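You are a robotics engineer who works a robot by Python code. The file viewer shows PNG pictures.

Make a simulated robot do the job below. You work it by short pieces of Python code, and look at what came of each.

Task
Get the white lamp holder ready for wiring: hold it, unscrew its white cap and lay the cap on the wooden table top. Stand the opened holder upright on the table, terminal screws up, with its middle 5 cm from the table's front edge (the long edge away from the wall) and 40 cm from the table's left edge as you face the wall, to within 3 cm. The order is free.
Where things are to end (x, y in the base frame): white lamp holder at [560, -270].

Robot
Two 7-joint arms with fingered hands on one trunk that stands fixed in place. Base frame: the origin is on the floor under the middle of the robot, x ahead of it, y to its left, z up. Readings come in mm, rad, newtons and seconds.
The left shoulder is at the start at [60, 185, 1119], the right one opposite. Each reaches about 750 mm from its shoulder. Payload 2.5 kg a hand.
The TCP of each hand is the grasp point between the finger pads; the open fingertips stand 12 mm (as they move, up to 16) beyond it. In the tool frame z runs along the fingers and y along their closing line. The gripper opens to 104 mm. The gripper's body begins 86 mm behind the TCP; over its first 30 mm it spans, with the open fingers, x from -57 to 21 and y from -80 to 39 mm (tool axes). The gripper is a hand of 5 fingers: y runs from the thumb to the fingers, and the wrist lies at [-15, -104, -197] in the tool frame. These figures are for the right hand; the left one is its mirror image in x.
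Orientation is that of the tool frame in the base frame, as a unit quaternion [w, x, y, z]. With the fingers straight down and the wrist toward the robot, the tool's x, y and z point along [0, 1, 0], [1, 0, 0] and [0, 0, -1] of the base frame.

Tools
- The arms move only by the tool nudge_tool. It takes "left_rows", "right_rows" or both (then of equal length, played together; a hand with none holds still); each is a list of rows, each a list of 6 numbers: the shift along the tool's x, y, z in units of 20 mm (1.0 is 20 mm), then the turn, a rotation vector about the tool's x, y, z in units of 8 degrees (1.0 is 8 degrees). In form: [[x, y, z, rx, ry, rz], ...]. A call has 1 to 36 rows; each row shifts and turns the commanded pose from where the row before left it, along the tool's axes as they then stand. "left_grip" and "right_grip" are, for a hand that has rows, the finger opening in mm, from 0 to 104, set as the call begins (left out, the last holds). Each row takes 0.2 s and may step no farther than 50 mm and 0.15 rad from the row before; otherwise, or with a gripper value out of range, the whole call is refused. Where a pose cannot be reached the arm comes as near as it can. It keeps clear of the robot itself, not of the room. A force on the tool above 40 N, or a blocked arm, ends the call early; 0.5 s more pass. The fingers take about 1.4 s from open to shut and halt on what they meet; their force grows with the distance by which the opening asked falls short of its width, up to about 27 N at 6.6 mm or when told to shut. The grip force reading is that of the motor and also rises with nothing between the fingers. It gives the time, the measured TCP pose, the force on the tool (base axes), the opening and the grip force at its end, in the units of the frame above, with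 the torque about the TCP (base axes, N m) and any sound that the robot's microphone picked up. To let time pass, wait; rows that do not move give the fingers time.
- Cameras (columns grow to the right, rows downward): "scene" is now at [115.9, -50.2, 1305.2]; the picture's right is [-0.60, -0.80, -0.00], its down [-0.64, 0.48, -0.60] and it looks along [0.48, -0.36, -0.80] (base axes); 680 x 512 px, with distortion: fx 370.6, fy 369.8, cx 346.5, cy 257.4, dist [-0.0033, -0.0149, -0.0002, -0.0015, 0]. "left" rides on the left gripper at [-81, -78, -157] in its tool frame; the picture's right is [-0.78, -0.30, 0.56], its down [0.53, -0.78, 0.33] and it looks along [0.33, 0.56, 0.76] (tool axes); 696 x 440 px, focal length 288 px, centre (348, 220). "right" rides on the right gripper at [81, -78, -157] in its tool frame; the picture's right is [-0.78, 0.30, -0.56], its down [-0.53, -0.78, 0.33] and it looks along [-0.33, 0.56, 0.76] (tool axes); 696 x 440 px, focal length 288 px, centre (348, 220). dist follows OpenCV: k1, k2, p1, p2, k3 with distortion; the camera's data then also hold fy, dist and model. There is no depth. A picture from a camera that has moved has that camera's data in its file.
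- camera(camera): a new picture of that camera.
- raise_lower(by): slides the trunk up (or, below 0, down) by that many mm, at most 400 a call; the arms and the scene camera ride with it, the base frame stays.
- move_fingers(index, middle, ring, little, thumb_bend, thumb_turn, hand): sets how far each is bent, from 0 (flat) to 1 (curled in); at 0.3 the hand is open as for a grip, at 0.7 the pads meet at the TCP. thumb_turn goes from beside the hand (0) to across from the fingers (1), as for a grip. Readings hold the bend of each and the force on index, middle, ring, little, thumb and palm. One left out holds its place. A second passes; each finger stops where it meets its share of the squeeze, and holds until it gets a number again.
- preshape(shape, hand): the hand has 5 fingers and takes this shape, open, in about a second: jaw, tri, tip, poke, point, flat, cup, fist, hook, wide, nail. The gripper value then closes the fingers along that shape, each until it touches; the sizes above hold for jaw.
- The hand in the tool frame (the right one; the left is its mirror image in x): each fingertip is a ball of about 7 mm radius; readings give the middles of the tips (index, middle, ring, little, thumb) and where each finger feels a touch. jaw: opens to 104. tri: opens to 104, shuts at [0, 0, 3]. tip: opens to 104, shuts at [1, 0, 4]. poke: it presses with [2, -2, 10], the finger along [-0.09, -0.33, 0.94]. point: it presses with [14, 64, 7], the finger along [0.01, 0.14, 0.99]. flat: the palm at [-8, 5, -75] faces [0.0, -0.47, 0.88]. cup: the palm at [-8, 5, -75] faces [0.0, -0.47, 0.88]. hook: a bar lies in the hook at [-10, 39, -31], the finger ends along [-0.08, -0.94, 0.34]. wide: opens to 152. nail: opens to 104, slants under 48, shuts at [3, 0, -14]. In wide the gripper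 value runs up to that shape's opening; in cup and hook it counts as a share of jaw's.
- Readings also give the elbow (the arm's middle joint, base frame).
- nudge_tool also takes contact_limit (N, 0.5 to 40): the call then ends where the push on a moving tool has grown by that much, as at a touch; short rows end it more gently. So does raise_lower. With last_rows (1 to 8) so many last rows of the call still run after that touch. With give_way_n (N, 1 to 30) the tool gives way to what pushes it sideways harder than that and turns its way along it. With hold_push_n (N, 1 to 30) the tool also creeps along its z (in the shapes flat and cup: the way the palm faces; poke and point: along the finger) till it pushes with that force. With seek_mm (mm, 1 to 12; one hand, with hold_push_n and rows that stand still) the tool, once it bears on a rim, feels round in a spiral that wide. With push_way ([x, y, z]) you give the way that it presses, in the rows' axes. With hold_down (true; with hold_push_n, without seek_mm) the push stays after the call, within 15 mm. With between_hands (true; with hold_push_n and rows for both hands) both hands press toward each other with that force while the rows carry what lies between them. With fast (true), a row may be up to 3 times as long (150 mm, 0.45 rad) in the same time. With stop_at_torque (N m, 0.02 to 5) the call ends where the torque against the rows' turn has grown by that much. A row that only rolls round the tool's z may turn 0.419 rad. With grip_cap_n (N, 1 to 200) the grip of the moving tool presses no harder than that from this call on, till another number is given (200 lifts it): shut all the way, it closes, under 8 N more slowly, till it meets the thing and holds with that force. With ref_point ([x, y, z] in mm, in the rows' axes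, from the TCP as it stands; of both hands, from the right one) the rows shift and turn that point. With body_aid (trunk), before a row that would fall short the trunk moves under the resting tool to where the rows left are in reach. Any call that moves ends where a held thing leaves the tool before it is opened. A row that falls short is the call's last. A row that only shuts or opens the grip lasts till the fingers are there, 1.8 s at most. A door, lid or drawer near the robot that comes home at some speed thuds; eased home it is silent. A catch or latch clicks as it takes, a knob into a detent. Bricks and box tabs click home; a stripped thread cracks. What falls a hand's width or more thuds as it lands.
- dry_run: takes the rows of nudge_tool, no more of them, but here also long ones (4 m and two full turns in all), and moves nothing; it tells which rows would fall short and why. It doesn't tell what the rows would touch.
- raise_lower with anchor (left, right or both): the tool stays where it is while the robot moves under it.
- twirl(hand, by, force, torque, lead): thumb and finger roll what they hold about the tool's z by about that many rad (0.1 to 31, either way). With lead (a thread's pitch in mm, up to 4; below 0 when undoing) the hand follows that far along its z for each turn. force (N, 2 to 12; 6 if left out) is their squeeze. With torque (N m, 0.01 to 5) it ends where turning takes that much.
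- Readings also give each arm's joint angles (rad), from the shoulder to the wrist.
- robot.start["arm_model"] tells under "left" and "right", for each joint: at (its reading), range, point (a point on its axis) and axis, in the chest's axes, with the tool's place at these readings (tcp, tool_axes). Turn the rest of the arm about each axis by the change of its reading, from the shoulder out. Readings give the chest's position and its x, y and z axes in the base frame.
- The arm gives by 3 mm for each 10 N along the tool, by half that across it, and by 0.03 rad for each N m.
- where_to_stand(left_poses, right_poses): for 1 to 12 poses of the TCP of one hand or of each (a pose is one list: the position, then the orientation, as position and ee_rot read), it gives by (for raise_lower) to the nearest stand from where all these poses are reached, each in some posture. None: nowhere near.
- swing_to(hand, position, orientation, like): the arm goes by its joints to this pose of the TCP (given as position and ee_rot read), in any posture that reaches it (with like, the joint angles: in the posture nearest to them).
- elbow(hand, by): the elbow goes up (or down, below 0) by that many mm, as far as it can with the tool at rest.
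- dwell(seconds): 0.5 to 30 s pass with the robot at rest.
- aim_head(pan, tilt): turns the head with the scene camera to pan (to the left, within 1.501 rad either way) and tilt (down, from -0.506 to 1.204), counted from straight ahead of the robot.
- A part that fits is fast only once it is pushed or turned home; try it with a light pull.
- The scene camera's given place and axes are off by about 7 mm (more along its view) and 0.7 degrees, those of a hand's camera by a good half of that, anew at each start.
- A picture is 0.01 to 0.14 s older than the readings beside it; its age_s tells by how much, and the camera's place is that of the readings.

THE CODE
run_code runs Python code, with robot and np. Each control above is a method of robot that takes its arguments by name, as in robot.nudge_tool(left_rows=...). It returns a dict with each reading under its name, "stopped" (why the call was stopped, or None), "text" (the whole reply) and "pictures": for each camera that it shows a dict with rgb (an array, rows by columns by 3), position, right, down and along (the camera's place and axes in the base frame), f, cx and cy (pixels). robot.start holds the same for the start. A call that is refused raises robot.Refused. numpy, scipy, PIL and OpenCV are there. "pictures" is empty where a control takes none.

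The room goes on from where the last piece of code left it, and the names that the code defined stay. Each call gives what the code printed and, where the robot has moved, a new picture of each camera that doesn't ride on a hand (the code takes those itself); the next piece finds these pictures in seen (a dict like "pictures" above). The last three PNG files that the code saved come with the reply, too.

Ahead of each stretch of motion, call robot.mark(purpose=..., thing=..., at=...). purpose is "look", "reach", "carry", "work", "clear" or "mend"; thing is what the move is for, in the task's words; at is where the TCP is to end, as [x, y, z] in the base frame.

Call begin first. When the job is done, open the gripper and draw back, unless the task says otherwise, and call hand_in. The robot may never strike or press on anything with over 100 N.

Request:
begin()

```text
The code runs in /workdir/runs/start0.
clock: 0.0
left_position: [380.0, -36.1, 866.3]
left_ee_rot: [-0.001, 0.707, 0.707, 0.0]
left_contact_force: [-0.5, -0.4, 0.2]
left_wrist_torque: [-0.02, -0.01, -0.01]
left_opening: 103.5
left_gripper_force: 0.0
left_shape: jaw
left_bend: [0.3, 0.3, 0.3, 0.3, 0.3, 0.97]
left_finger forces: [0.0, 0.0, 0.1, 0.1, 0.0, 0.1]
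left_fingertips: [[-4.9, 57.9, 3.5], [11.4, 59.0, 4.3], [27.8, 60.3, 0.6], [43.5, 57.0, -19.0], [0.1, -59.3, 3.1]]
left_joint angles: [0.44, -0.115, -0.829, 2.08, -0.253, -2.011, 0.702]
left_elbow: [183.9, 136.3, 883.0]
right_position: [336.5, -407.6, 847.3]
right_ee_rot: [0.0, 0.707, 0.707, -0.001]
right_contact_force: [0.6, 0.4, 0.1]
right_wrist_torque: [0.0, -0.01, 0.03]
right_opening: 103.2
right_gripper_force: 0.1
right_shape: jaw
right_bend: [0.3, 0.3, 0.3, 0.3, 0.3, 0.97]
right_finger forces: [0.0, 0.1, 0.1, 0.1, 0.1, 0.0]
right_fingertips: [[5.5, 58.1, 3.0], [-11.4, 58.8, 4.1], [-28.2, 58.8, -0.4], [-43.0, 56.5, -19.4], [0.2, -59.0, 2.1]]
right_joint angles: [-0.82, 1.023, 0.834, 2.084, 1.162, -1.047, 0.093]
right_elbow: [-24.3, -424.3, 1021.9]
trunk travel left (down, up): [-674.0, 176.0]
chest position: [2.9, -3.1, 1119.0]
chest axes: [[1.0, 0.0002, -0.0021], [-0.0002, 1.0, 0.0023], [0.0021, -0.0023, 1.0]]
head pan, tilt: [-0.641, 0.927]
at 0 s; pictures: scene
```

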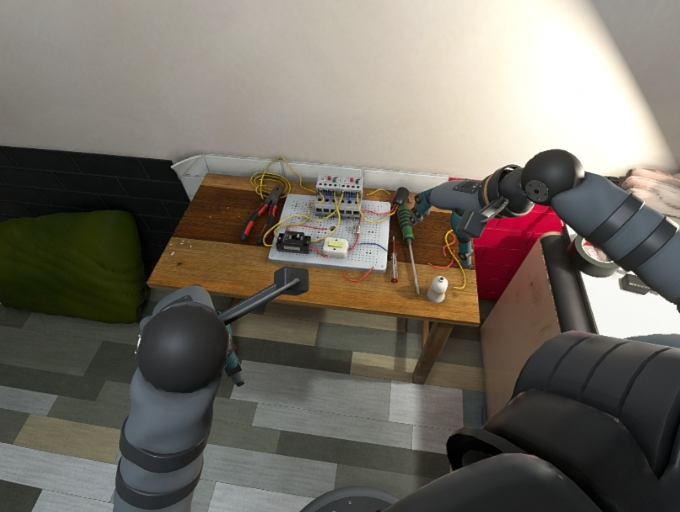

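```python
from PIL import Image
import numpy as np, json
print(robot.start.keys())
s=robot.start['pictures']['scene']
for k,v in s.items():
    if k!='rgb': print(k,v)
print(robot.start['arm_model'])
def save(p,name,box=None,scale=1):
    im=Image.fromarray(p['rgb'] if isinstance(p,dict) else p)
    if box: im=im.crop(box)
    if scale!=1: im=im.resize((int(im.width*scale),int(im.height*scale)),Image.LANCZOS)
    im.save(name)
save(s,'a.png',(130,130,520,350),3.5)
r=robot.camera(camera='right'); l=robot.camera(camera='left')
print(r.keys())
R=r['pictures']['right']; L=l['pictures']['left']
save(R,'b.png',None,2); save(L,'c.png',None,2)
for p in (R,L):
    print({k:v for k,v in p.items() if k!='rgb'})
```

```text
dict_keys(['stopped', 'text', 'clock', 'left_position', 'left_ee_rot', 'left_contact_force', 'left_wrist_torque', 'left_opening', 'left_gripper_force', 'left_shape', 'left_bend', 'left_finger forces', 'left_fingertips', 'left_joint angles', 'left_elbow', 'right_position', 'right_ee_rot', 'right_contact_force', 'right_wrist_torque', 'right_opening', 'right_gripper_force', 'right_shape', 'right_bend', 'right_finger forces', 'right_fingertips', 'right_joint angles', 'right_elbow', 'trunk travel left (down, up)', 'chest position', 'chest axes', 'head pan, tilt', 'pictures', 'arm_model'])
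position [ 115.9  -50.2 1305.2]
right [-5.980e-01 -8.015e-01 -6.000e-04]
down [-0.6425  0.4798 -0.5975]
along [ 0.4792 -0.3569 -0.8019]
f 370.6
cx 346.5
cy 257.4
fy 369.8
dist [-0.0033 -0.0149 -0.0002 -0.0015  0.    ]
model radial
age_s 0.032
{'left': {'at': [0.44, -0.11572, -0.82903, 2.08061, -0.25377, -2.01044, 0.70127], 'range': [[-1.15192, 2.96706], [-0.40143, 2.56563], [-2.56563, 2.56563], [0.03491, 2.51327], [-2.86234, 2.86234], [-2.00713, 2.00713], [-3.00197, 3.00197]], 'point': [[57.7, 127.4, -0.2], [57.7, 187.6, -0.4], [92.1, 178.1, -73.1], [183.9, 141.3, -235.3], [220.9, 84.6, -185.5], [271.9, -16.1, -53.9], [305.1, -16.3, -97.7]], 'axis': [[0.0, -1.0, 0.0023], [0.9039, 0.001, 0.4278], [-0.4249, 0.1175, 0.8976], [-0.6998, -0.6717, -0.2433], [-0.2939, 0.5811, -0.7589], [-0.5139, -0.7655, -0.3872], [-0.6042, 0.0026, 0.7968]], 'slides': [False, False, False, False, False, False, False], 'tcp': [376.9, -31.8, -250.8], 'tool_axes': [[-0.0003, 1.0, -0.0035], [1.0, 0.0003, 0.003], [0.003, -0.0035, -1.0]]}, 'right': {'at': [-0.82118, 1.02259, 0.83357, 2.0834, 1.16239, -1.04755, 0.0932], 'range': [[-1.15192, 2.96706], [-0.40143, 2.56563], [-2.56563, 2.56563], [0.03491, 2.51327], [-2.86234, 2.86234], [-2.00713, 2.00713], [-3.00197, 3.00197]], 'point': [[57.7, -122.2, 0.4], [57.7, -182.4, 0.5], [26.9, -251.6, -28.2], [-26.7, -420.8, -96.2], [56.4, -432.7, -93.0], [227.9, -418.3, -71.8], [261.1, -418.5, -115.6]], 'axis': [[0.0, -1.0, 0.0023], [-0.6829, 0.0017, 0.7305], [-0.3807, -0.8543, -0.3539], [-0.0864, -0.3482, 0.9334], [0.989, 0.0827, 0.1224], [0.0756, -0.9953, 0.0612], [0.6041, -0.0031, -0.7969]], 'slides': [False, False, False, False, False, False, False], 'tcp': [332.9, -404.2, -268.8], 'tool_axes': [[-0.0014, 1.0, -0.0049], [1.0, 0.0014, 0.0028], [0.0028, -0.0049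, -1.0]]}}
dict_keys(['stopped', 'text', 'taken', 'pictures'])
{'position': array([ 259.1, -326.1, 1004.7]), 'right': array([ 0.2982, -0.7762,  0.5556]), 'down': array([-0.7759, -0.5361, -0.3326]), 'along': array([ 0.556 , -0.3318, -0.7621]), 'f': 288.4, 'cx': 348.0, 'cy': 220.0, 'age_s': 0.038}
{'position': array([ 302.3, -117. , 1024.6]), 'right': array([-0.2957, -0.7757, -0.5576]), 'down': array([-0.7768,  0.5349, -0.3324]), 'along': array([ 0.5562,  0.3348, -0.7607]), 'f': 288.4, 'cx': 348.0, 'cy': 220.0, 'age_s': 0.03}
at 0 s; pictures: a.png, b.png, c.png
```

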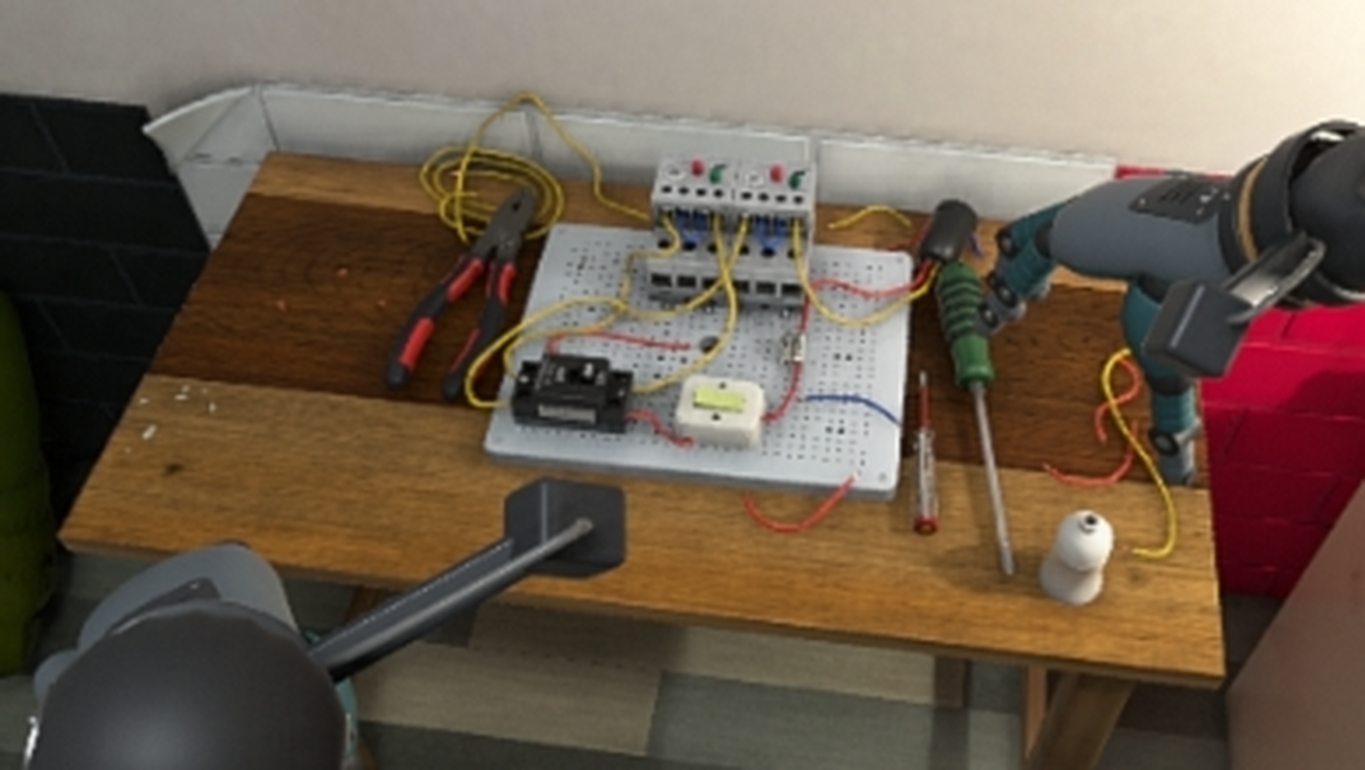

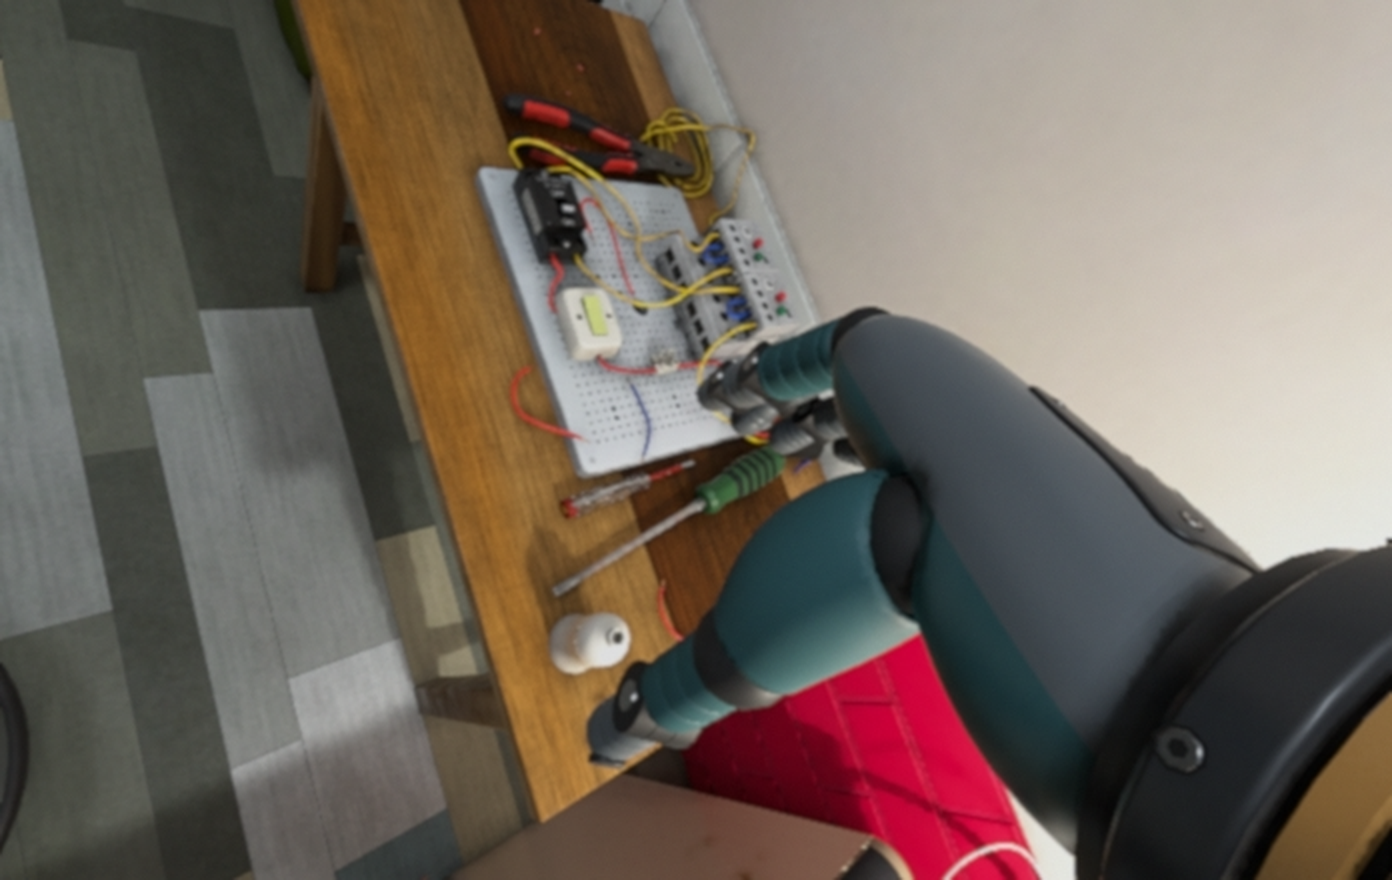

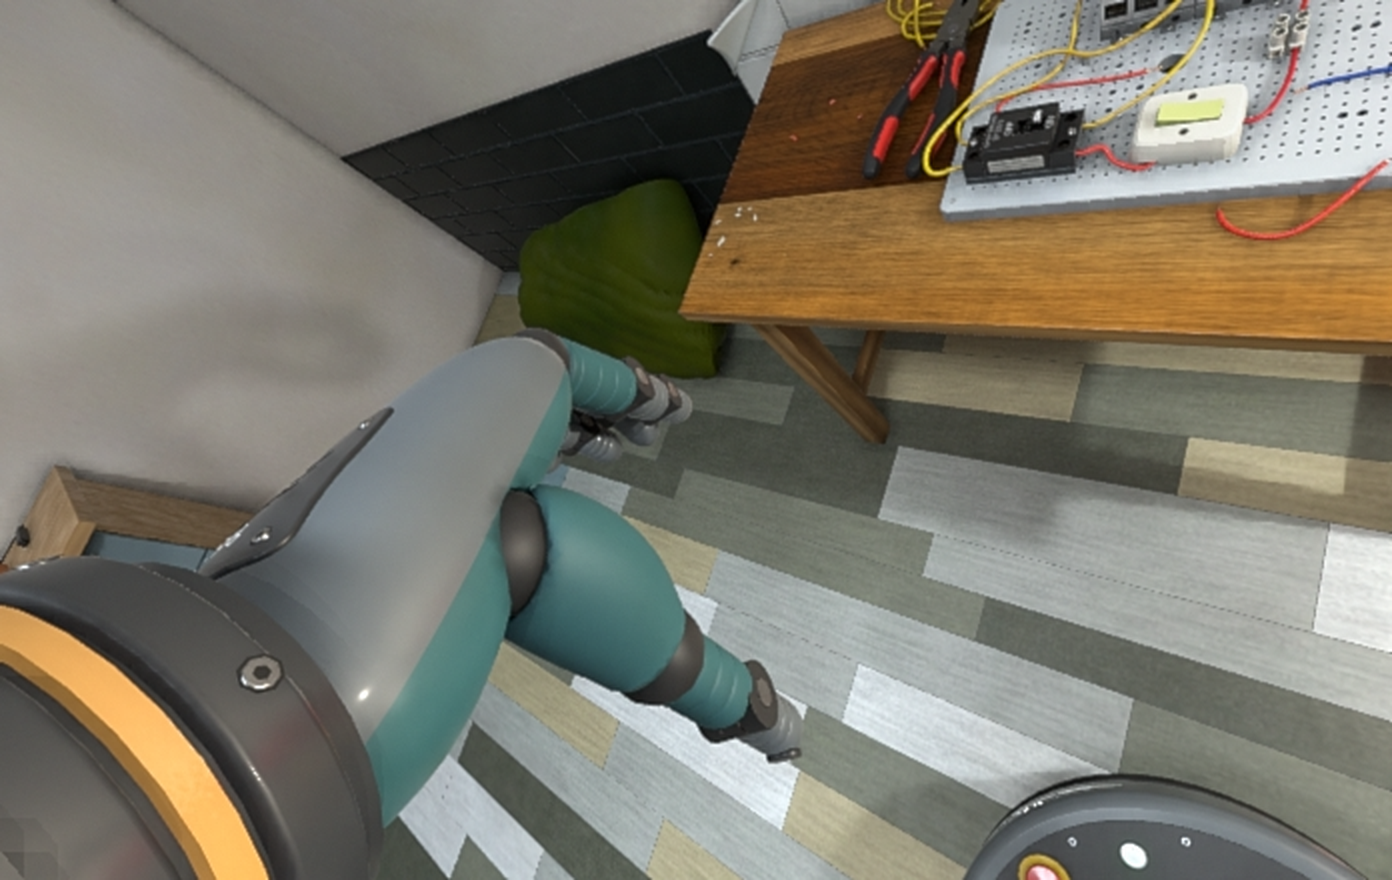

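```python
import cv2
from scipy.spatial.transform import Rotation as Rot
def ray(p,u,v):
    f=p['f']; fy=p.get('fy',f)
    if 'dist' in p and p['dist'] is not None:
        K=np.array([[f,0,p['cx']],[0,fy,p['cy']],[0,0,1]])
        x,y=cv2.undistortPoints(np.array([[[u,v]]],float),K,np.array(p['dist'],float))[0,0]
    else:
        x,y=(u-p['cx'])/f,(v-p['cy'])/fy
    d=np.array(p['right'])*x+np.array(p['down'])*y+np.array(p['along'])
    return np.array(p['position'],float),d/np.linalg.norm(d)
def proj(p,P):
    d=np.array(P,float)-p['position']
    c=np.array([d@p['right'],d@p['down'],d@p['along']])
    f=p['f']; fy=p.get('fy',f)
    K=np.array([[f,0,p['cx']],[0,fy,p['cy']],[0,0,1]])
    dist=np.array(p['dist'],float) if 'dist' in p else np.zeros(5)
    return cv2.projectPoints(c[None],np.zeros(3),np.zeros(3),K,dist)[0][0,0]
def onz(p,u,v,z):
    o,d=ray(p,u,v); return o+d*(z-o[2])/d[2]
def tri(*obs):
    A=np.zeros((3,3));b=np.zeros(3);rs=[]
    for p,u,v in obs:
        o,d=ray(p,u,v);M=np.eye(3)-np.outer(d,d);A+=M;b+=M@o;rs.append((o,M))
    X=np.linalg.solve(A,b)
    return X,[round(float(np.linalg.norm(M@(X-o))),1) for o,M in rs]
np.set_printoptions(precision=3,suppress=True)
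S0=s;R0=R;L0=L
def zoom(p,name,box,scale):
    im=Image.fromarray(p['rgb']).crop(box); im=im.resize((int(im.width*scale),int(im.height*scale)),Image.BICUBIC); im.save(name)
zoom(S0,'a.png',(400,255,490,330),12)
zoom(R0,'b.png',(255,280,345,355),12)
zoom(L0,'c.png',(330,0,696,190),3.5)
```

```text
at 0 s; pictures: a.png, b.png, c.png
```

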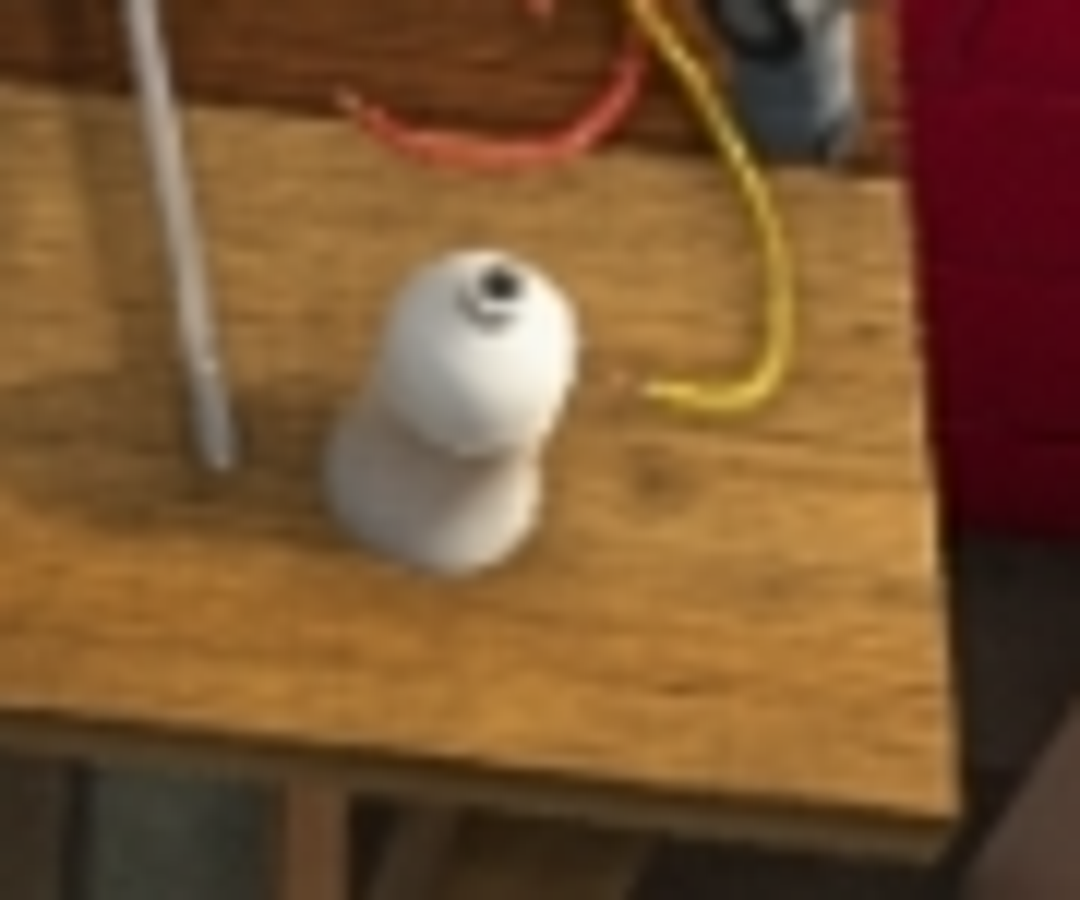

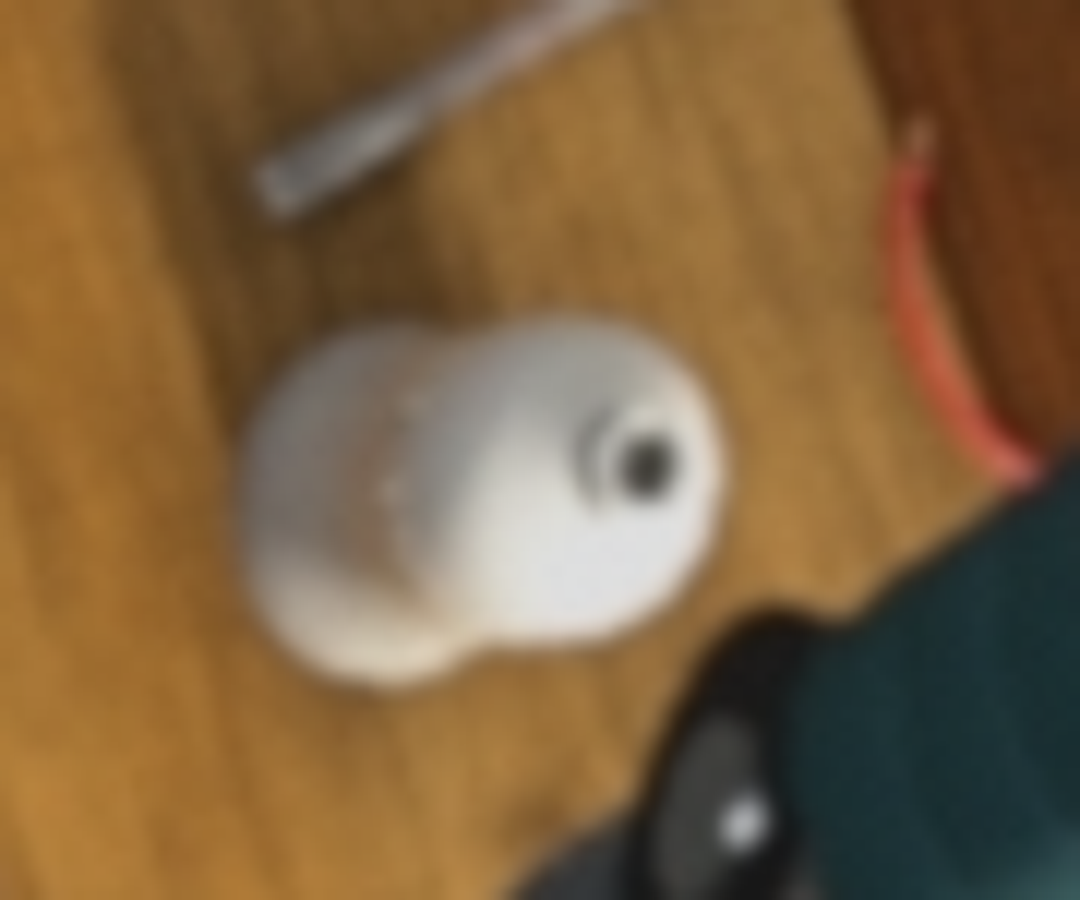

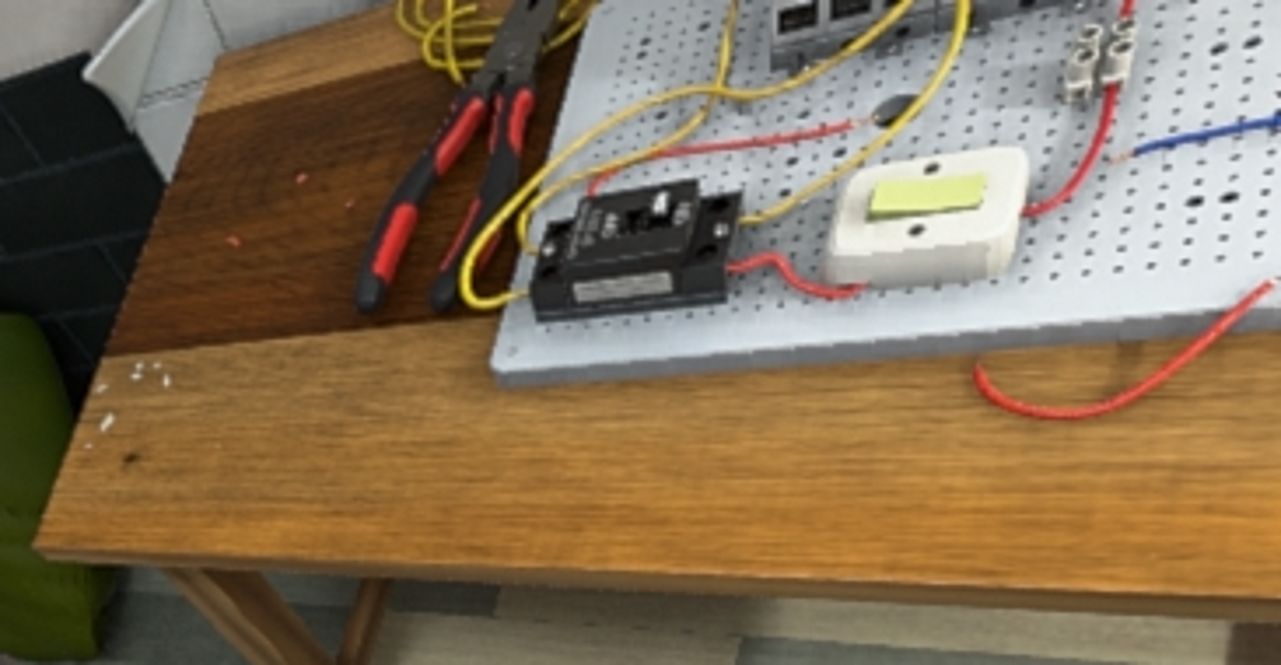

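```python
def Z(box,sc,X,Y): return (box[0]+X/sc, box[1]+Y/sc)
bs=(400,255);br=(255,280);bl=(330,0)
print('hole',tri((S0,*Z(bs,12,499,283)),(R0,*Z(br,12,647,467))))
print('screwdriver tip',tri((S0,*Z(bs,12,220,467)),(R0,*Z(br,12,270,195))))
print('red wire end',tri((S0,*Z(bs,12,345,97)),(R0,*Z(br,12,922,125))))
b0=(130,130)
print('front-left corner',tri((S0,*Z(b0,3.5,58,537)),(L0,*Z(bl,3.5,33,546))))
print('back-left corner',tri((S0,*Z(b0,3.5,268,153)),(L0,*Z(bl,3.5,218,57)),(R0,642/2,18/2)))
print('knot',tri((S0,*Z(b0,3.5,173,468)),(L0,*Z(bl,3.5,130,458))))
print('board FL top',tri((S0,*Z(b0,3.5,487,449)),(L0,*Z(bl,3.5,493,368)),(R0,480/2,170/2)))
print('switch screw',tri((S0,*Z(b0,3.5,716,417)),(L0,*Z(bl,3.5,917,230)),(R0,579/2,317/2)))
print('red spot',tri((S0,*Z(b0,3.5,342,271)),(L0,*Z(bl,3.5,302,178)),(R0,580/2,67/2)))
print('red spot2',tri((S0,*Z(b0,3.5,281,305)),(L0,*Z(bl,3.5,234,240)),(R0,537/2,31/2)))
```

```text
hole (array([ 363.692, -503.665,  595.341]), [2.9, 2.9])
screwdriver tip (array([ 383.484, -458.213,  548.569]), [4.2, 4.2])
red wire end (array([ 438.621, -547.808,  541.272]), [5.5, 5.5])
front-left corner (array([752.69 ,  35.928, 605.64 ]), [8.7, 8.7])
back-left corner (array([1024.731, -228.171,  602.401]), [8.8, 4.5, 5.7])
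knot (array([738.598, -44.982, 627.398]), [7.3, 7.3])
board FL top (array([ 658.511, -219.447,  597.576]), [9.7, 6.5, 3.8])
switch screw (array([ 577.812, -353.845,  611.704]), [9.2, 5.8, 3.7])
red spot (array([ 872.167, -216.813,  596.298]), [8.5, 5.0, 4.9])
red spot2 (array([ 868.042, -165.44 ,  596.598]), [9.6, 5.4, 5.3])
at 0 s; pictures: none, as the robot has not moved
```

```python
from PIL import ImageDraw
def qR(q): return Rot.from_quat([q[1],q[2],q[3],q[0]]).as_matrix()
def Rq(M):
    q=Rot.from_matrix(M).as_quat(); return [q[3],q[0],q[1],q[2]]
st0=robot.start
def tips(st,h):
    M=qR(st[h+'_ee_rot']); return np.array(st[h+'_position'])+np.array(st[h+'_fingertips'])@M.T
def zoomg(p,name,box,scale,pts=(),step=10):
    im=Image.fromarray(p['rgb']).crop(box); im=im.resize((int(im.width*scale),int(im.height*scale)),Image.BICUBIC)
    d=ImageDraw.Draw(im)
    for P in pts:
        u,v=proj(p,P); x,y=(u-box[0])*scale,(v-box[1])*scale
        d.ellipse([x-3,y-3,x+3,y+3],outline=(255,0,255))
    im.save(name)
T=list(tips(st0,'right'))+list(tips(st0,'left'))
zoomg(S0,'a.png',(140,160,320,400),5,T)
zoomg(S0,'b.png',(310,160,490,330),7,T)
zoomg(R0,'c.png',(200,0,430,400),3.5,T)
```

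```text
at 0 s; pictures: a.png, b.png, c.png
```

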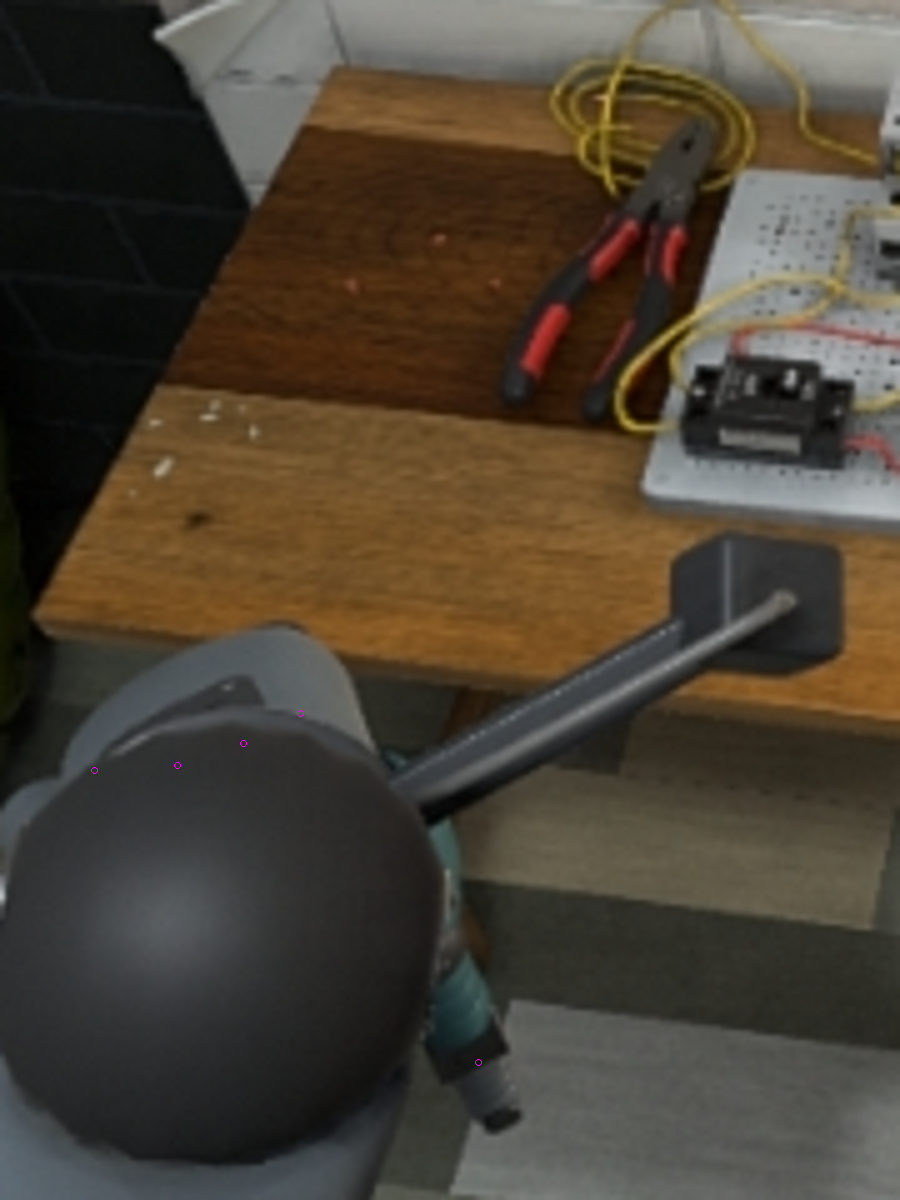

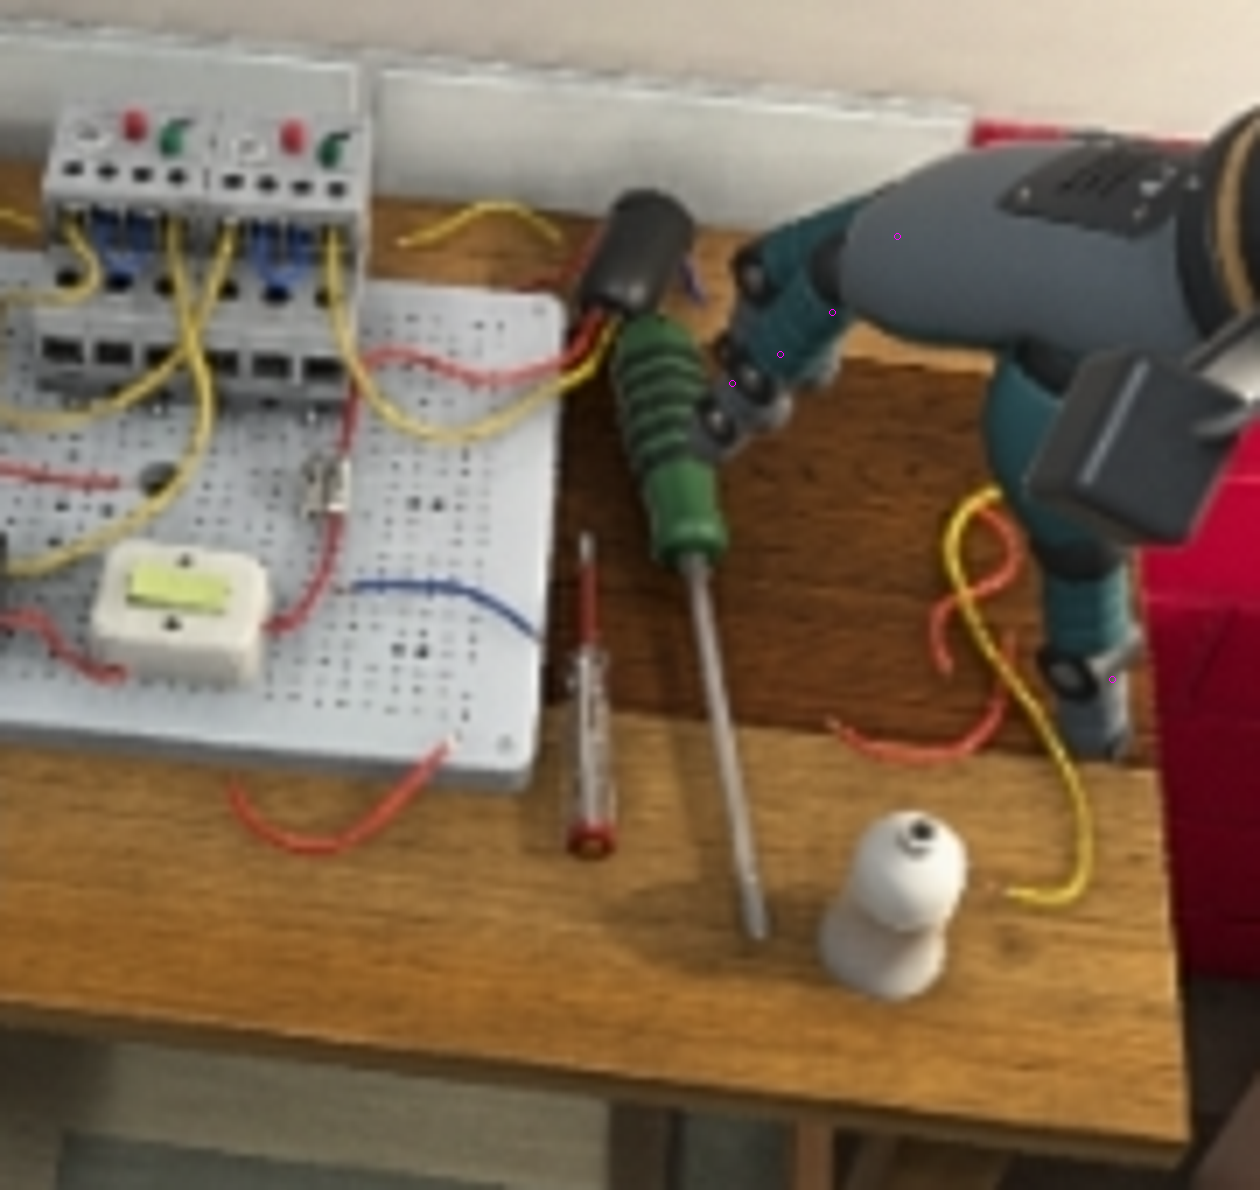

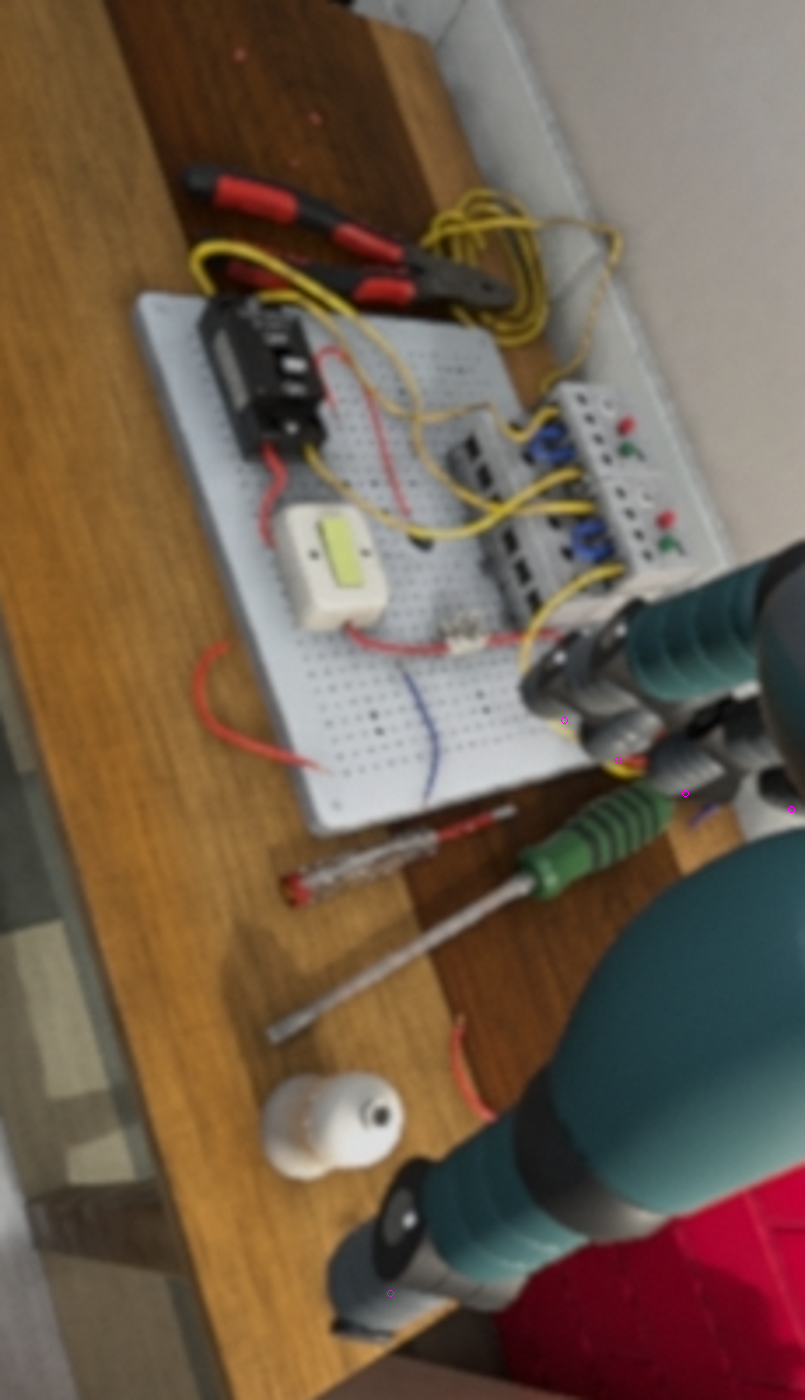

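```python
def ortho(p,x0,x1,y0,y1,z,res):
    xs=np.arange(x1,x0,-res); ys=np.arange(y1,y0,-res)
    X,Y=np.meshgrid(xs,ys,indexing='ij')
    d=np.stack([X,Y,np.full_like(X,z,dtype=float)],-1)-p['position']
    c=np.stack([d@p['right'],d@p['down'],d@p['along']],-1)
    x=c[...,0]/c[...,2];y=c[...,1]/c[...,2]
    if 'dist' in p:
        k1,k2,p1,p2,k3=p['dist'];r2=x*x+y*y;g=1+k1*r2+k2*r2*r2+k3*r2**3
        x,y=x*g+2*p1*x*y+p2*(r2+2*x*x),y*g+p1*(r2+2*y*y)+2*p2*x*y
    u=x*p['f']+p['cx']-0.5;v=y*p.get('fy',p['f'])+p['cy']-0.5
    u[c[...,2]<=0]=-10
    return cv2.remap(p['rgb'],u.astype(np.float32),v.astype(np.float32),cv2.INTER_CUBIC)
ims=[ortho(p,0,1200,-700,600,0,2.5) for p in (S0,R0,L0)]
Image.fromarray(np.hstack(ims)).save('a.png')
zoomg(L0,'b.png',(270,150,430,400),4,T)
```

```text
at 0 s; pictures: a.png, b.png
```

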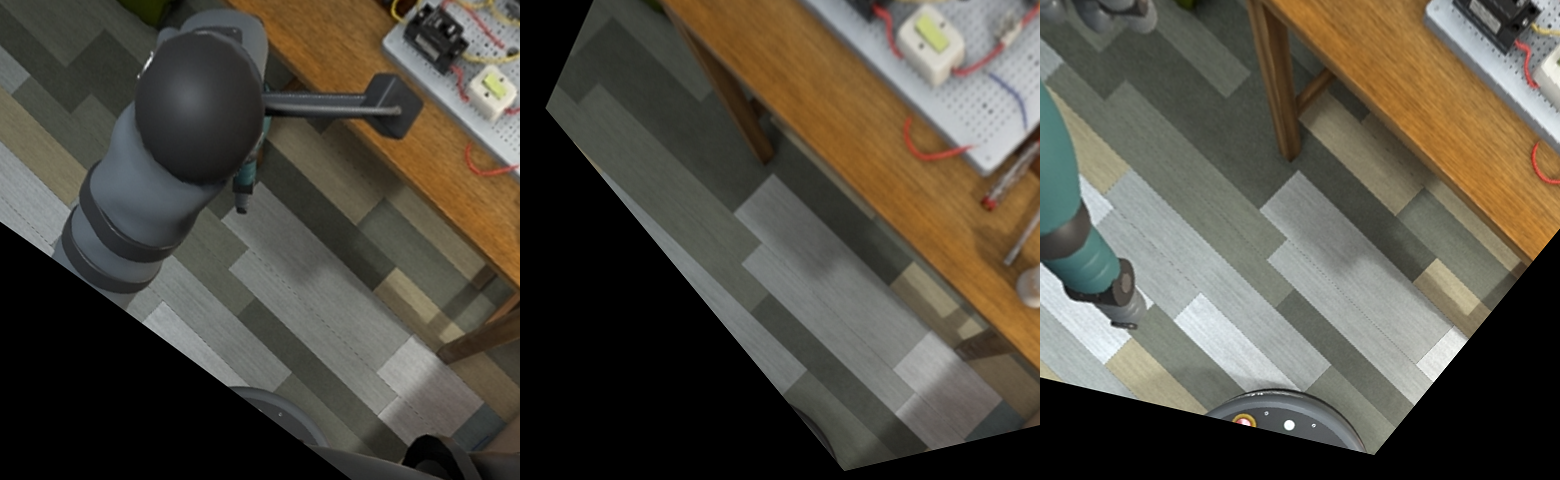

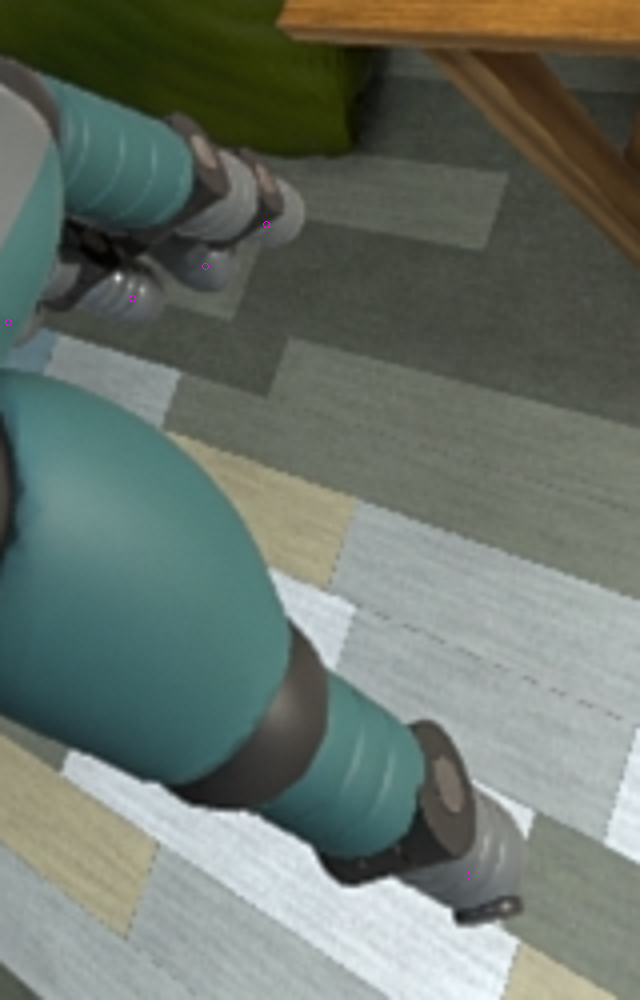

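```python
from scipy.optimize import least_squares
def gray(a): return cv2.GaussianBlur(cv2.cvtColor(a,cv2.COLOR_RGB2GRAY).astype(np.float32),(0,0),1.0)
G=[gray(a) for a in ims]
def match(Ga,Gb,c,r,h=12,sr=14):
    t=Ga[r-h:r+h+1,c-h:c+h+1]; w=Gb[r-h-sr:r+h+sr+1,c-h-sr:c+h+sr+1]
    m=cv2.matchTemplate(w,t,cv2.TM_CCOEFF_NORMED); j,i=np.unravel_index(m.argmax(),m.shape)
    if not(0<i<m.shape[1]-1 and 0<j<m.shape[0]-1): return None
    dx=0.5*(m[j,i-1]-m[j,i+1])/(m[j,i-1]-2*m[j,i]+m[j,i+1]); dy=0.5*(m[j-1,i]-m[j+1,i])/(m[j-1,i]-2*m[j,i]+m[j+1,i])
    return c+i-sr+dx,r+j-sr+dy,m.max()
obs=[] # (view, pointname, u, v, sigma)
views={'S0':('scene',S0),'R0':('right',R0),'L0':('left',L0)}
kind={}
fl=[(227,260,'SR'),(255,292,'SR'),(290,366,'SR'),(413,327,'SR'),(160,293,'S'),(258,170,'R'),(396,258,'SR'),(219,211,'R'),(381,369,'SR'),(364,215,'S'),(134,319,'S')]
for k,(c,r,w) in enumerate(fl):
    n='f%d'%k;kind[n]='floor'
    W=lambda c,r:[1200-r*2.5,600-c*2.5,0]
    obs.append(('L0',n,*proj(L0,W(c,r)),0.7))
    for ch,gi,vn in (('S',0,'S0'),('R',1,'R0')):
        if ch in w:
            m=match(G[2],G[gi],c,r)
            print(n,ch,np.array(m)-[c,r,0] if m else None)
            if m and m[2]>0.85: obs.append((vn,n,*proj(views[vn][1],W(m[0],m[1])),0.7))
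def add(v,box,sc,d,sg=0.7):
    for n,(X,Y) in d.items(): obs.append((v,n,box[0]+X/sc,box[1]+Y/sc,sg))
add('S0',(140,160),5,dict(FL=(33,612),BL=(337,68),sp1=(438,239),sp2=(352,286),sp3=(496,283),knot=(197,519),w1=(163,467),w2=(254,432),w3=(211,417),dF=(160,385),dB=(302,126),bFL=(660,481)))
add('S0',(310,160),7,dict(sw1=(186,561),sw2=(172,624),h1=(414,503),h2=(438,505),h3=(398,649),h4=(422,651),bFR=(505,744),rb1=(134,125),rb2=(293,135),hole=(922,831),sd=(757,937)))
add('R0',(200,0),3.5,dict(sp2=(239,54),sp1=(316,119),sp3=(294,162),BL=(428,36),sw1=(365,553),sw2=(314,554),h1=(481,695),h2=(486,709),h3=(374,715),h4=(379,731),bFR=(336,805),rb1=(627,425),rb2=(667,519),hole=(381,1115),sd=(272,1036)))
add('L0',(330,0),3.5,dict(FL=(33,546),BL=(218,57),sp1=(302,178),sp2=(234,240),sp3=(350,203),knot=(130,458),w1=(107,421),w2=(167,381),w3=(138,377),dF=(103,357),dB=(195,117),bFL=(513,351),sw1=(932,168),sw2=(917,230),h1=(1219,49),h2=(1252,42),h3=(1195,201),h4=(1229,198)))
for n in 'FL BL sp1 sp2 sp3 knot w1 w2 w3 dF dB'.split(): kind[n]='table'
for n in 'bFL h1 h2 h3 h4 bFR'.split(): kind[n]='board'
fixed={}
tr,tl=tips(st0,'right'),tips(st0,'left')
fixed.update(rth=tr[4],rin=tr[0],lth=tl[4],lin=tl[0],lmid=tl[1],lring=tl[2],rmid=tr[1],rring=tr[2])
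add('S0',(310,160),7,dict(rth=(1092,722),rin=(712,432)),2.5)
add('S0',(140,160),5,dict(lth=(489,1095)),2.5)
add('R0',(200,0),3.5,dict(rin=(552,690),rmid=(611,735),rring=(678,770),rth=(372,1285)),3)
add('L0',(270,150),4,dict(lin=(272,212),lmid=(206,260),lring=(133,292),lth=(478,868)),3)
def corr(p,e):
    A=np.stack([p['right'],p['down'],p['along']],1)
    A2=A@Rot.from_rotvec(e[3:]).as_matrix()
    q=dict(p);q['position']=p['position']+A@e[:3];q['right'],q['down'],q['along']=A2.T
    return q
def projf(p,P):
    d=P-p['position'];z=d@p['along'];x=d@p['right']/z;y=d@p['down']/z
    if 'dist' in p:
        k1,k2,p1,p2,k3=p['dist'];r2=x*x+y*y;g=1+k1*r2+k2*r2*r2
        x,y=x*g+2*p1*x*y+p2*(r2+2*x*x),y*g+p1*(r2+2*y*y)+2*p2*x*y
    return np.array([x*p['f']+p['cx'],y*p.get('fy',p['f'])+p['cy']])
cams=['scene','right','left']
def bundle(verbose=True):
    global E,PT,ZT,ZB
    names=sorted({o[1] for o in obs if o[1] not in fixed})
    names=[n for n in names if sum(o[1]==n for o in obs)>1]
    X0=[tri(*[(views[o[0]][1],o[2],o[3]) for o in obs if o[1]==n])[0] for n in names]
    sig=np.array([4,4,7,.008,.008,.008]+[2.5,2.5,4,.005,.005,.005]*2)
    vn=list(views)
    def res(x):
        e=x[:18]*sig;zt,zb=x[18:20];P=x[20:20+3*len(names)].reshape(-1,3);ve=x[20+3*len(names):].reshape(-1,6)
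        C={v:corr(p,e[6*cams.index(c):6*cams.index(c)+6]+ve[vn.index(v)]*[.5,.5,.5,.0015,.0015,.0015]) for v,(c,p) in views.items()}
        r=[x[:18],ve.ravel()]
        for v,n,u,w,sg in obs:
            if n in fixed: r.append((projf(C[v],fixed[n])-[u,w])/sg)
            elif n in names: r.append((projf(C[v],P[names.index(n)])-[u,w])/sg)
        for n,p in zip(names,P):
            k=kind.get(n)
            if k: r.append([(p[2]-{'floor':0,'table':zt,'board':zb}[k])/0.7])
        return np.concatenate(r)
    x0=np.concatenate([np.zeros(18),[560,570],np.ravel(X0),np.zeros(6*len(vn))])
    so=least_squares(res,x0,loss='soft_l1',x_scale='jac')
    x=so.x;e=x[:18]*sig;E={c:e[6*i:6*i+6] for i,c in enumerate(cams)};ZT,ZB=x[18:20]
    PT=dict(zip(names,x[20:20+3*len(names)].reshape(-1,3)))
    cov=np.linalg.inv(so.jac.T@so.jac)
    print('cost',so.cost,len(so.fun),'ZT',ZT,'+-',cov[18,18]**.5,'ZB',ZB)
    for c in cams: print(c,E[c][:3],np.degrees(E[c][3:]))
    if verbose:
        for n in names:
            if kind.get(n)!='floor': print(n,PT[n])
bundle()
```

```text
f0 S [1.753 9.039 0.996]
f0 R [-5.469  4.013  0.994]
f1 S [0.802 8.389 0.997]
f1 R [-5.061  4.131  0.998]
f2 S [0.79  7.932 0.997]
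f2 R [-4.104  5.104  0.998]
f3 S [0.01  8.599 0.995]
f3 R [-2.4    4.218  0.996]
f4 S [2.353 8.696 0.987]
f5 R [-5.367  3.121  0.994]
f6 S [-0.172  9.093  0.996]
f6 R [-3.75   3.737  0.967]
f7 R [-5.897  3.545  0.99 ]
f8 S [0.416 7.667 0.984]
f8 R [-2.939  4.672  0.989]
f9 S [-0.045  9.727  0.994]
f10 S [ -9.068 -11.792   0.911]
cost 43.34335166333535 254 ZT 564.695898006854 +- 4.728760443397418 ZB 571.8300328818784
scene [ 2.429 -6.652 -9.22 ] [ 0.401 -0.202  0.25 ]
right [0.676 4.506 8.899] [-0.185  0.452  0.045]
left [-2.176  1.083 -1.276] [-0.07   0.482  0.067]
BL [1091.406 -242.119  564.676]
FL [803.308  44.173 564.683]
bFL [ 685.883 -239.539  571.838]
bFR [ 492.798 -439.161  571.85 ]
dB [1053.289 -203.29   564.687]
dF [908.033 -59.367 564.707]
h1 [ 599.955 -485.128  571.823]
h2 [ 594.052 -491.354  571.835]
h3 [ 548.898 -436.049  571.833]
h4 [ 542.513 -441.956  571.801]
hole [ 358.223 -494.954  627.217]
knot [810.339 -41.442 564.698]
rb1 [ 761.719 -473.499  653.037]
rb2 [ 720.752 -518.734  652.166]
sd [ 384.946 -462.011  560.022]
sp1 [ 917.255 -226.803  564.615]
sp2 [ 913.299 -171.605  564.737]
sp3 [ 866.607 -235.883  564.779]
sw1 [ 614.003 -388.345  594.701]
sw2 [ 592.719 -366.865  595.22 ]
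w1 [853.031 -40.073 564.7  ]
w2 [846.385 -86.885 564.692]
w3 [868.92  -72.513 564.683]
at 0 s; pictures: none, as the robot has not moved
```

```python
obs=[o for o in obs if o[1]!='f10']
bundle(False)
Sc=corr(S0,E['scene']);Rc=corr(R0,E['right']);Lc=corr(L0,E['left'])
zoom(S0,'a.png',(460,150,680,450),4)
zoom(R0,'b.png',(210,300,560,440),4)
print('FR',onz(Sc,310+1190/7,160+1137/7,ZT))
```

```text
cost 11.351606074524714 249 ZT 564.903373416893 +- 4.75580753192337 ZB 572.2619326912079
scene [ 2.234 -6.489 -9.42 ] [ 0.408 -0.2    0.301]
right [0.702 4.465 8.749] [-0.178  0.443  0.058]
left [-1.95   0.926 -1.784] [-0.091  0.441  0.063]
FR [ 244.568 -517.662  564.903]
at 0 s; pictures: a.png, b.png
```

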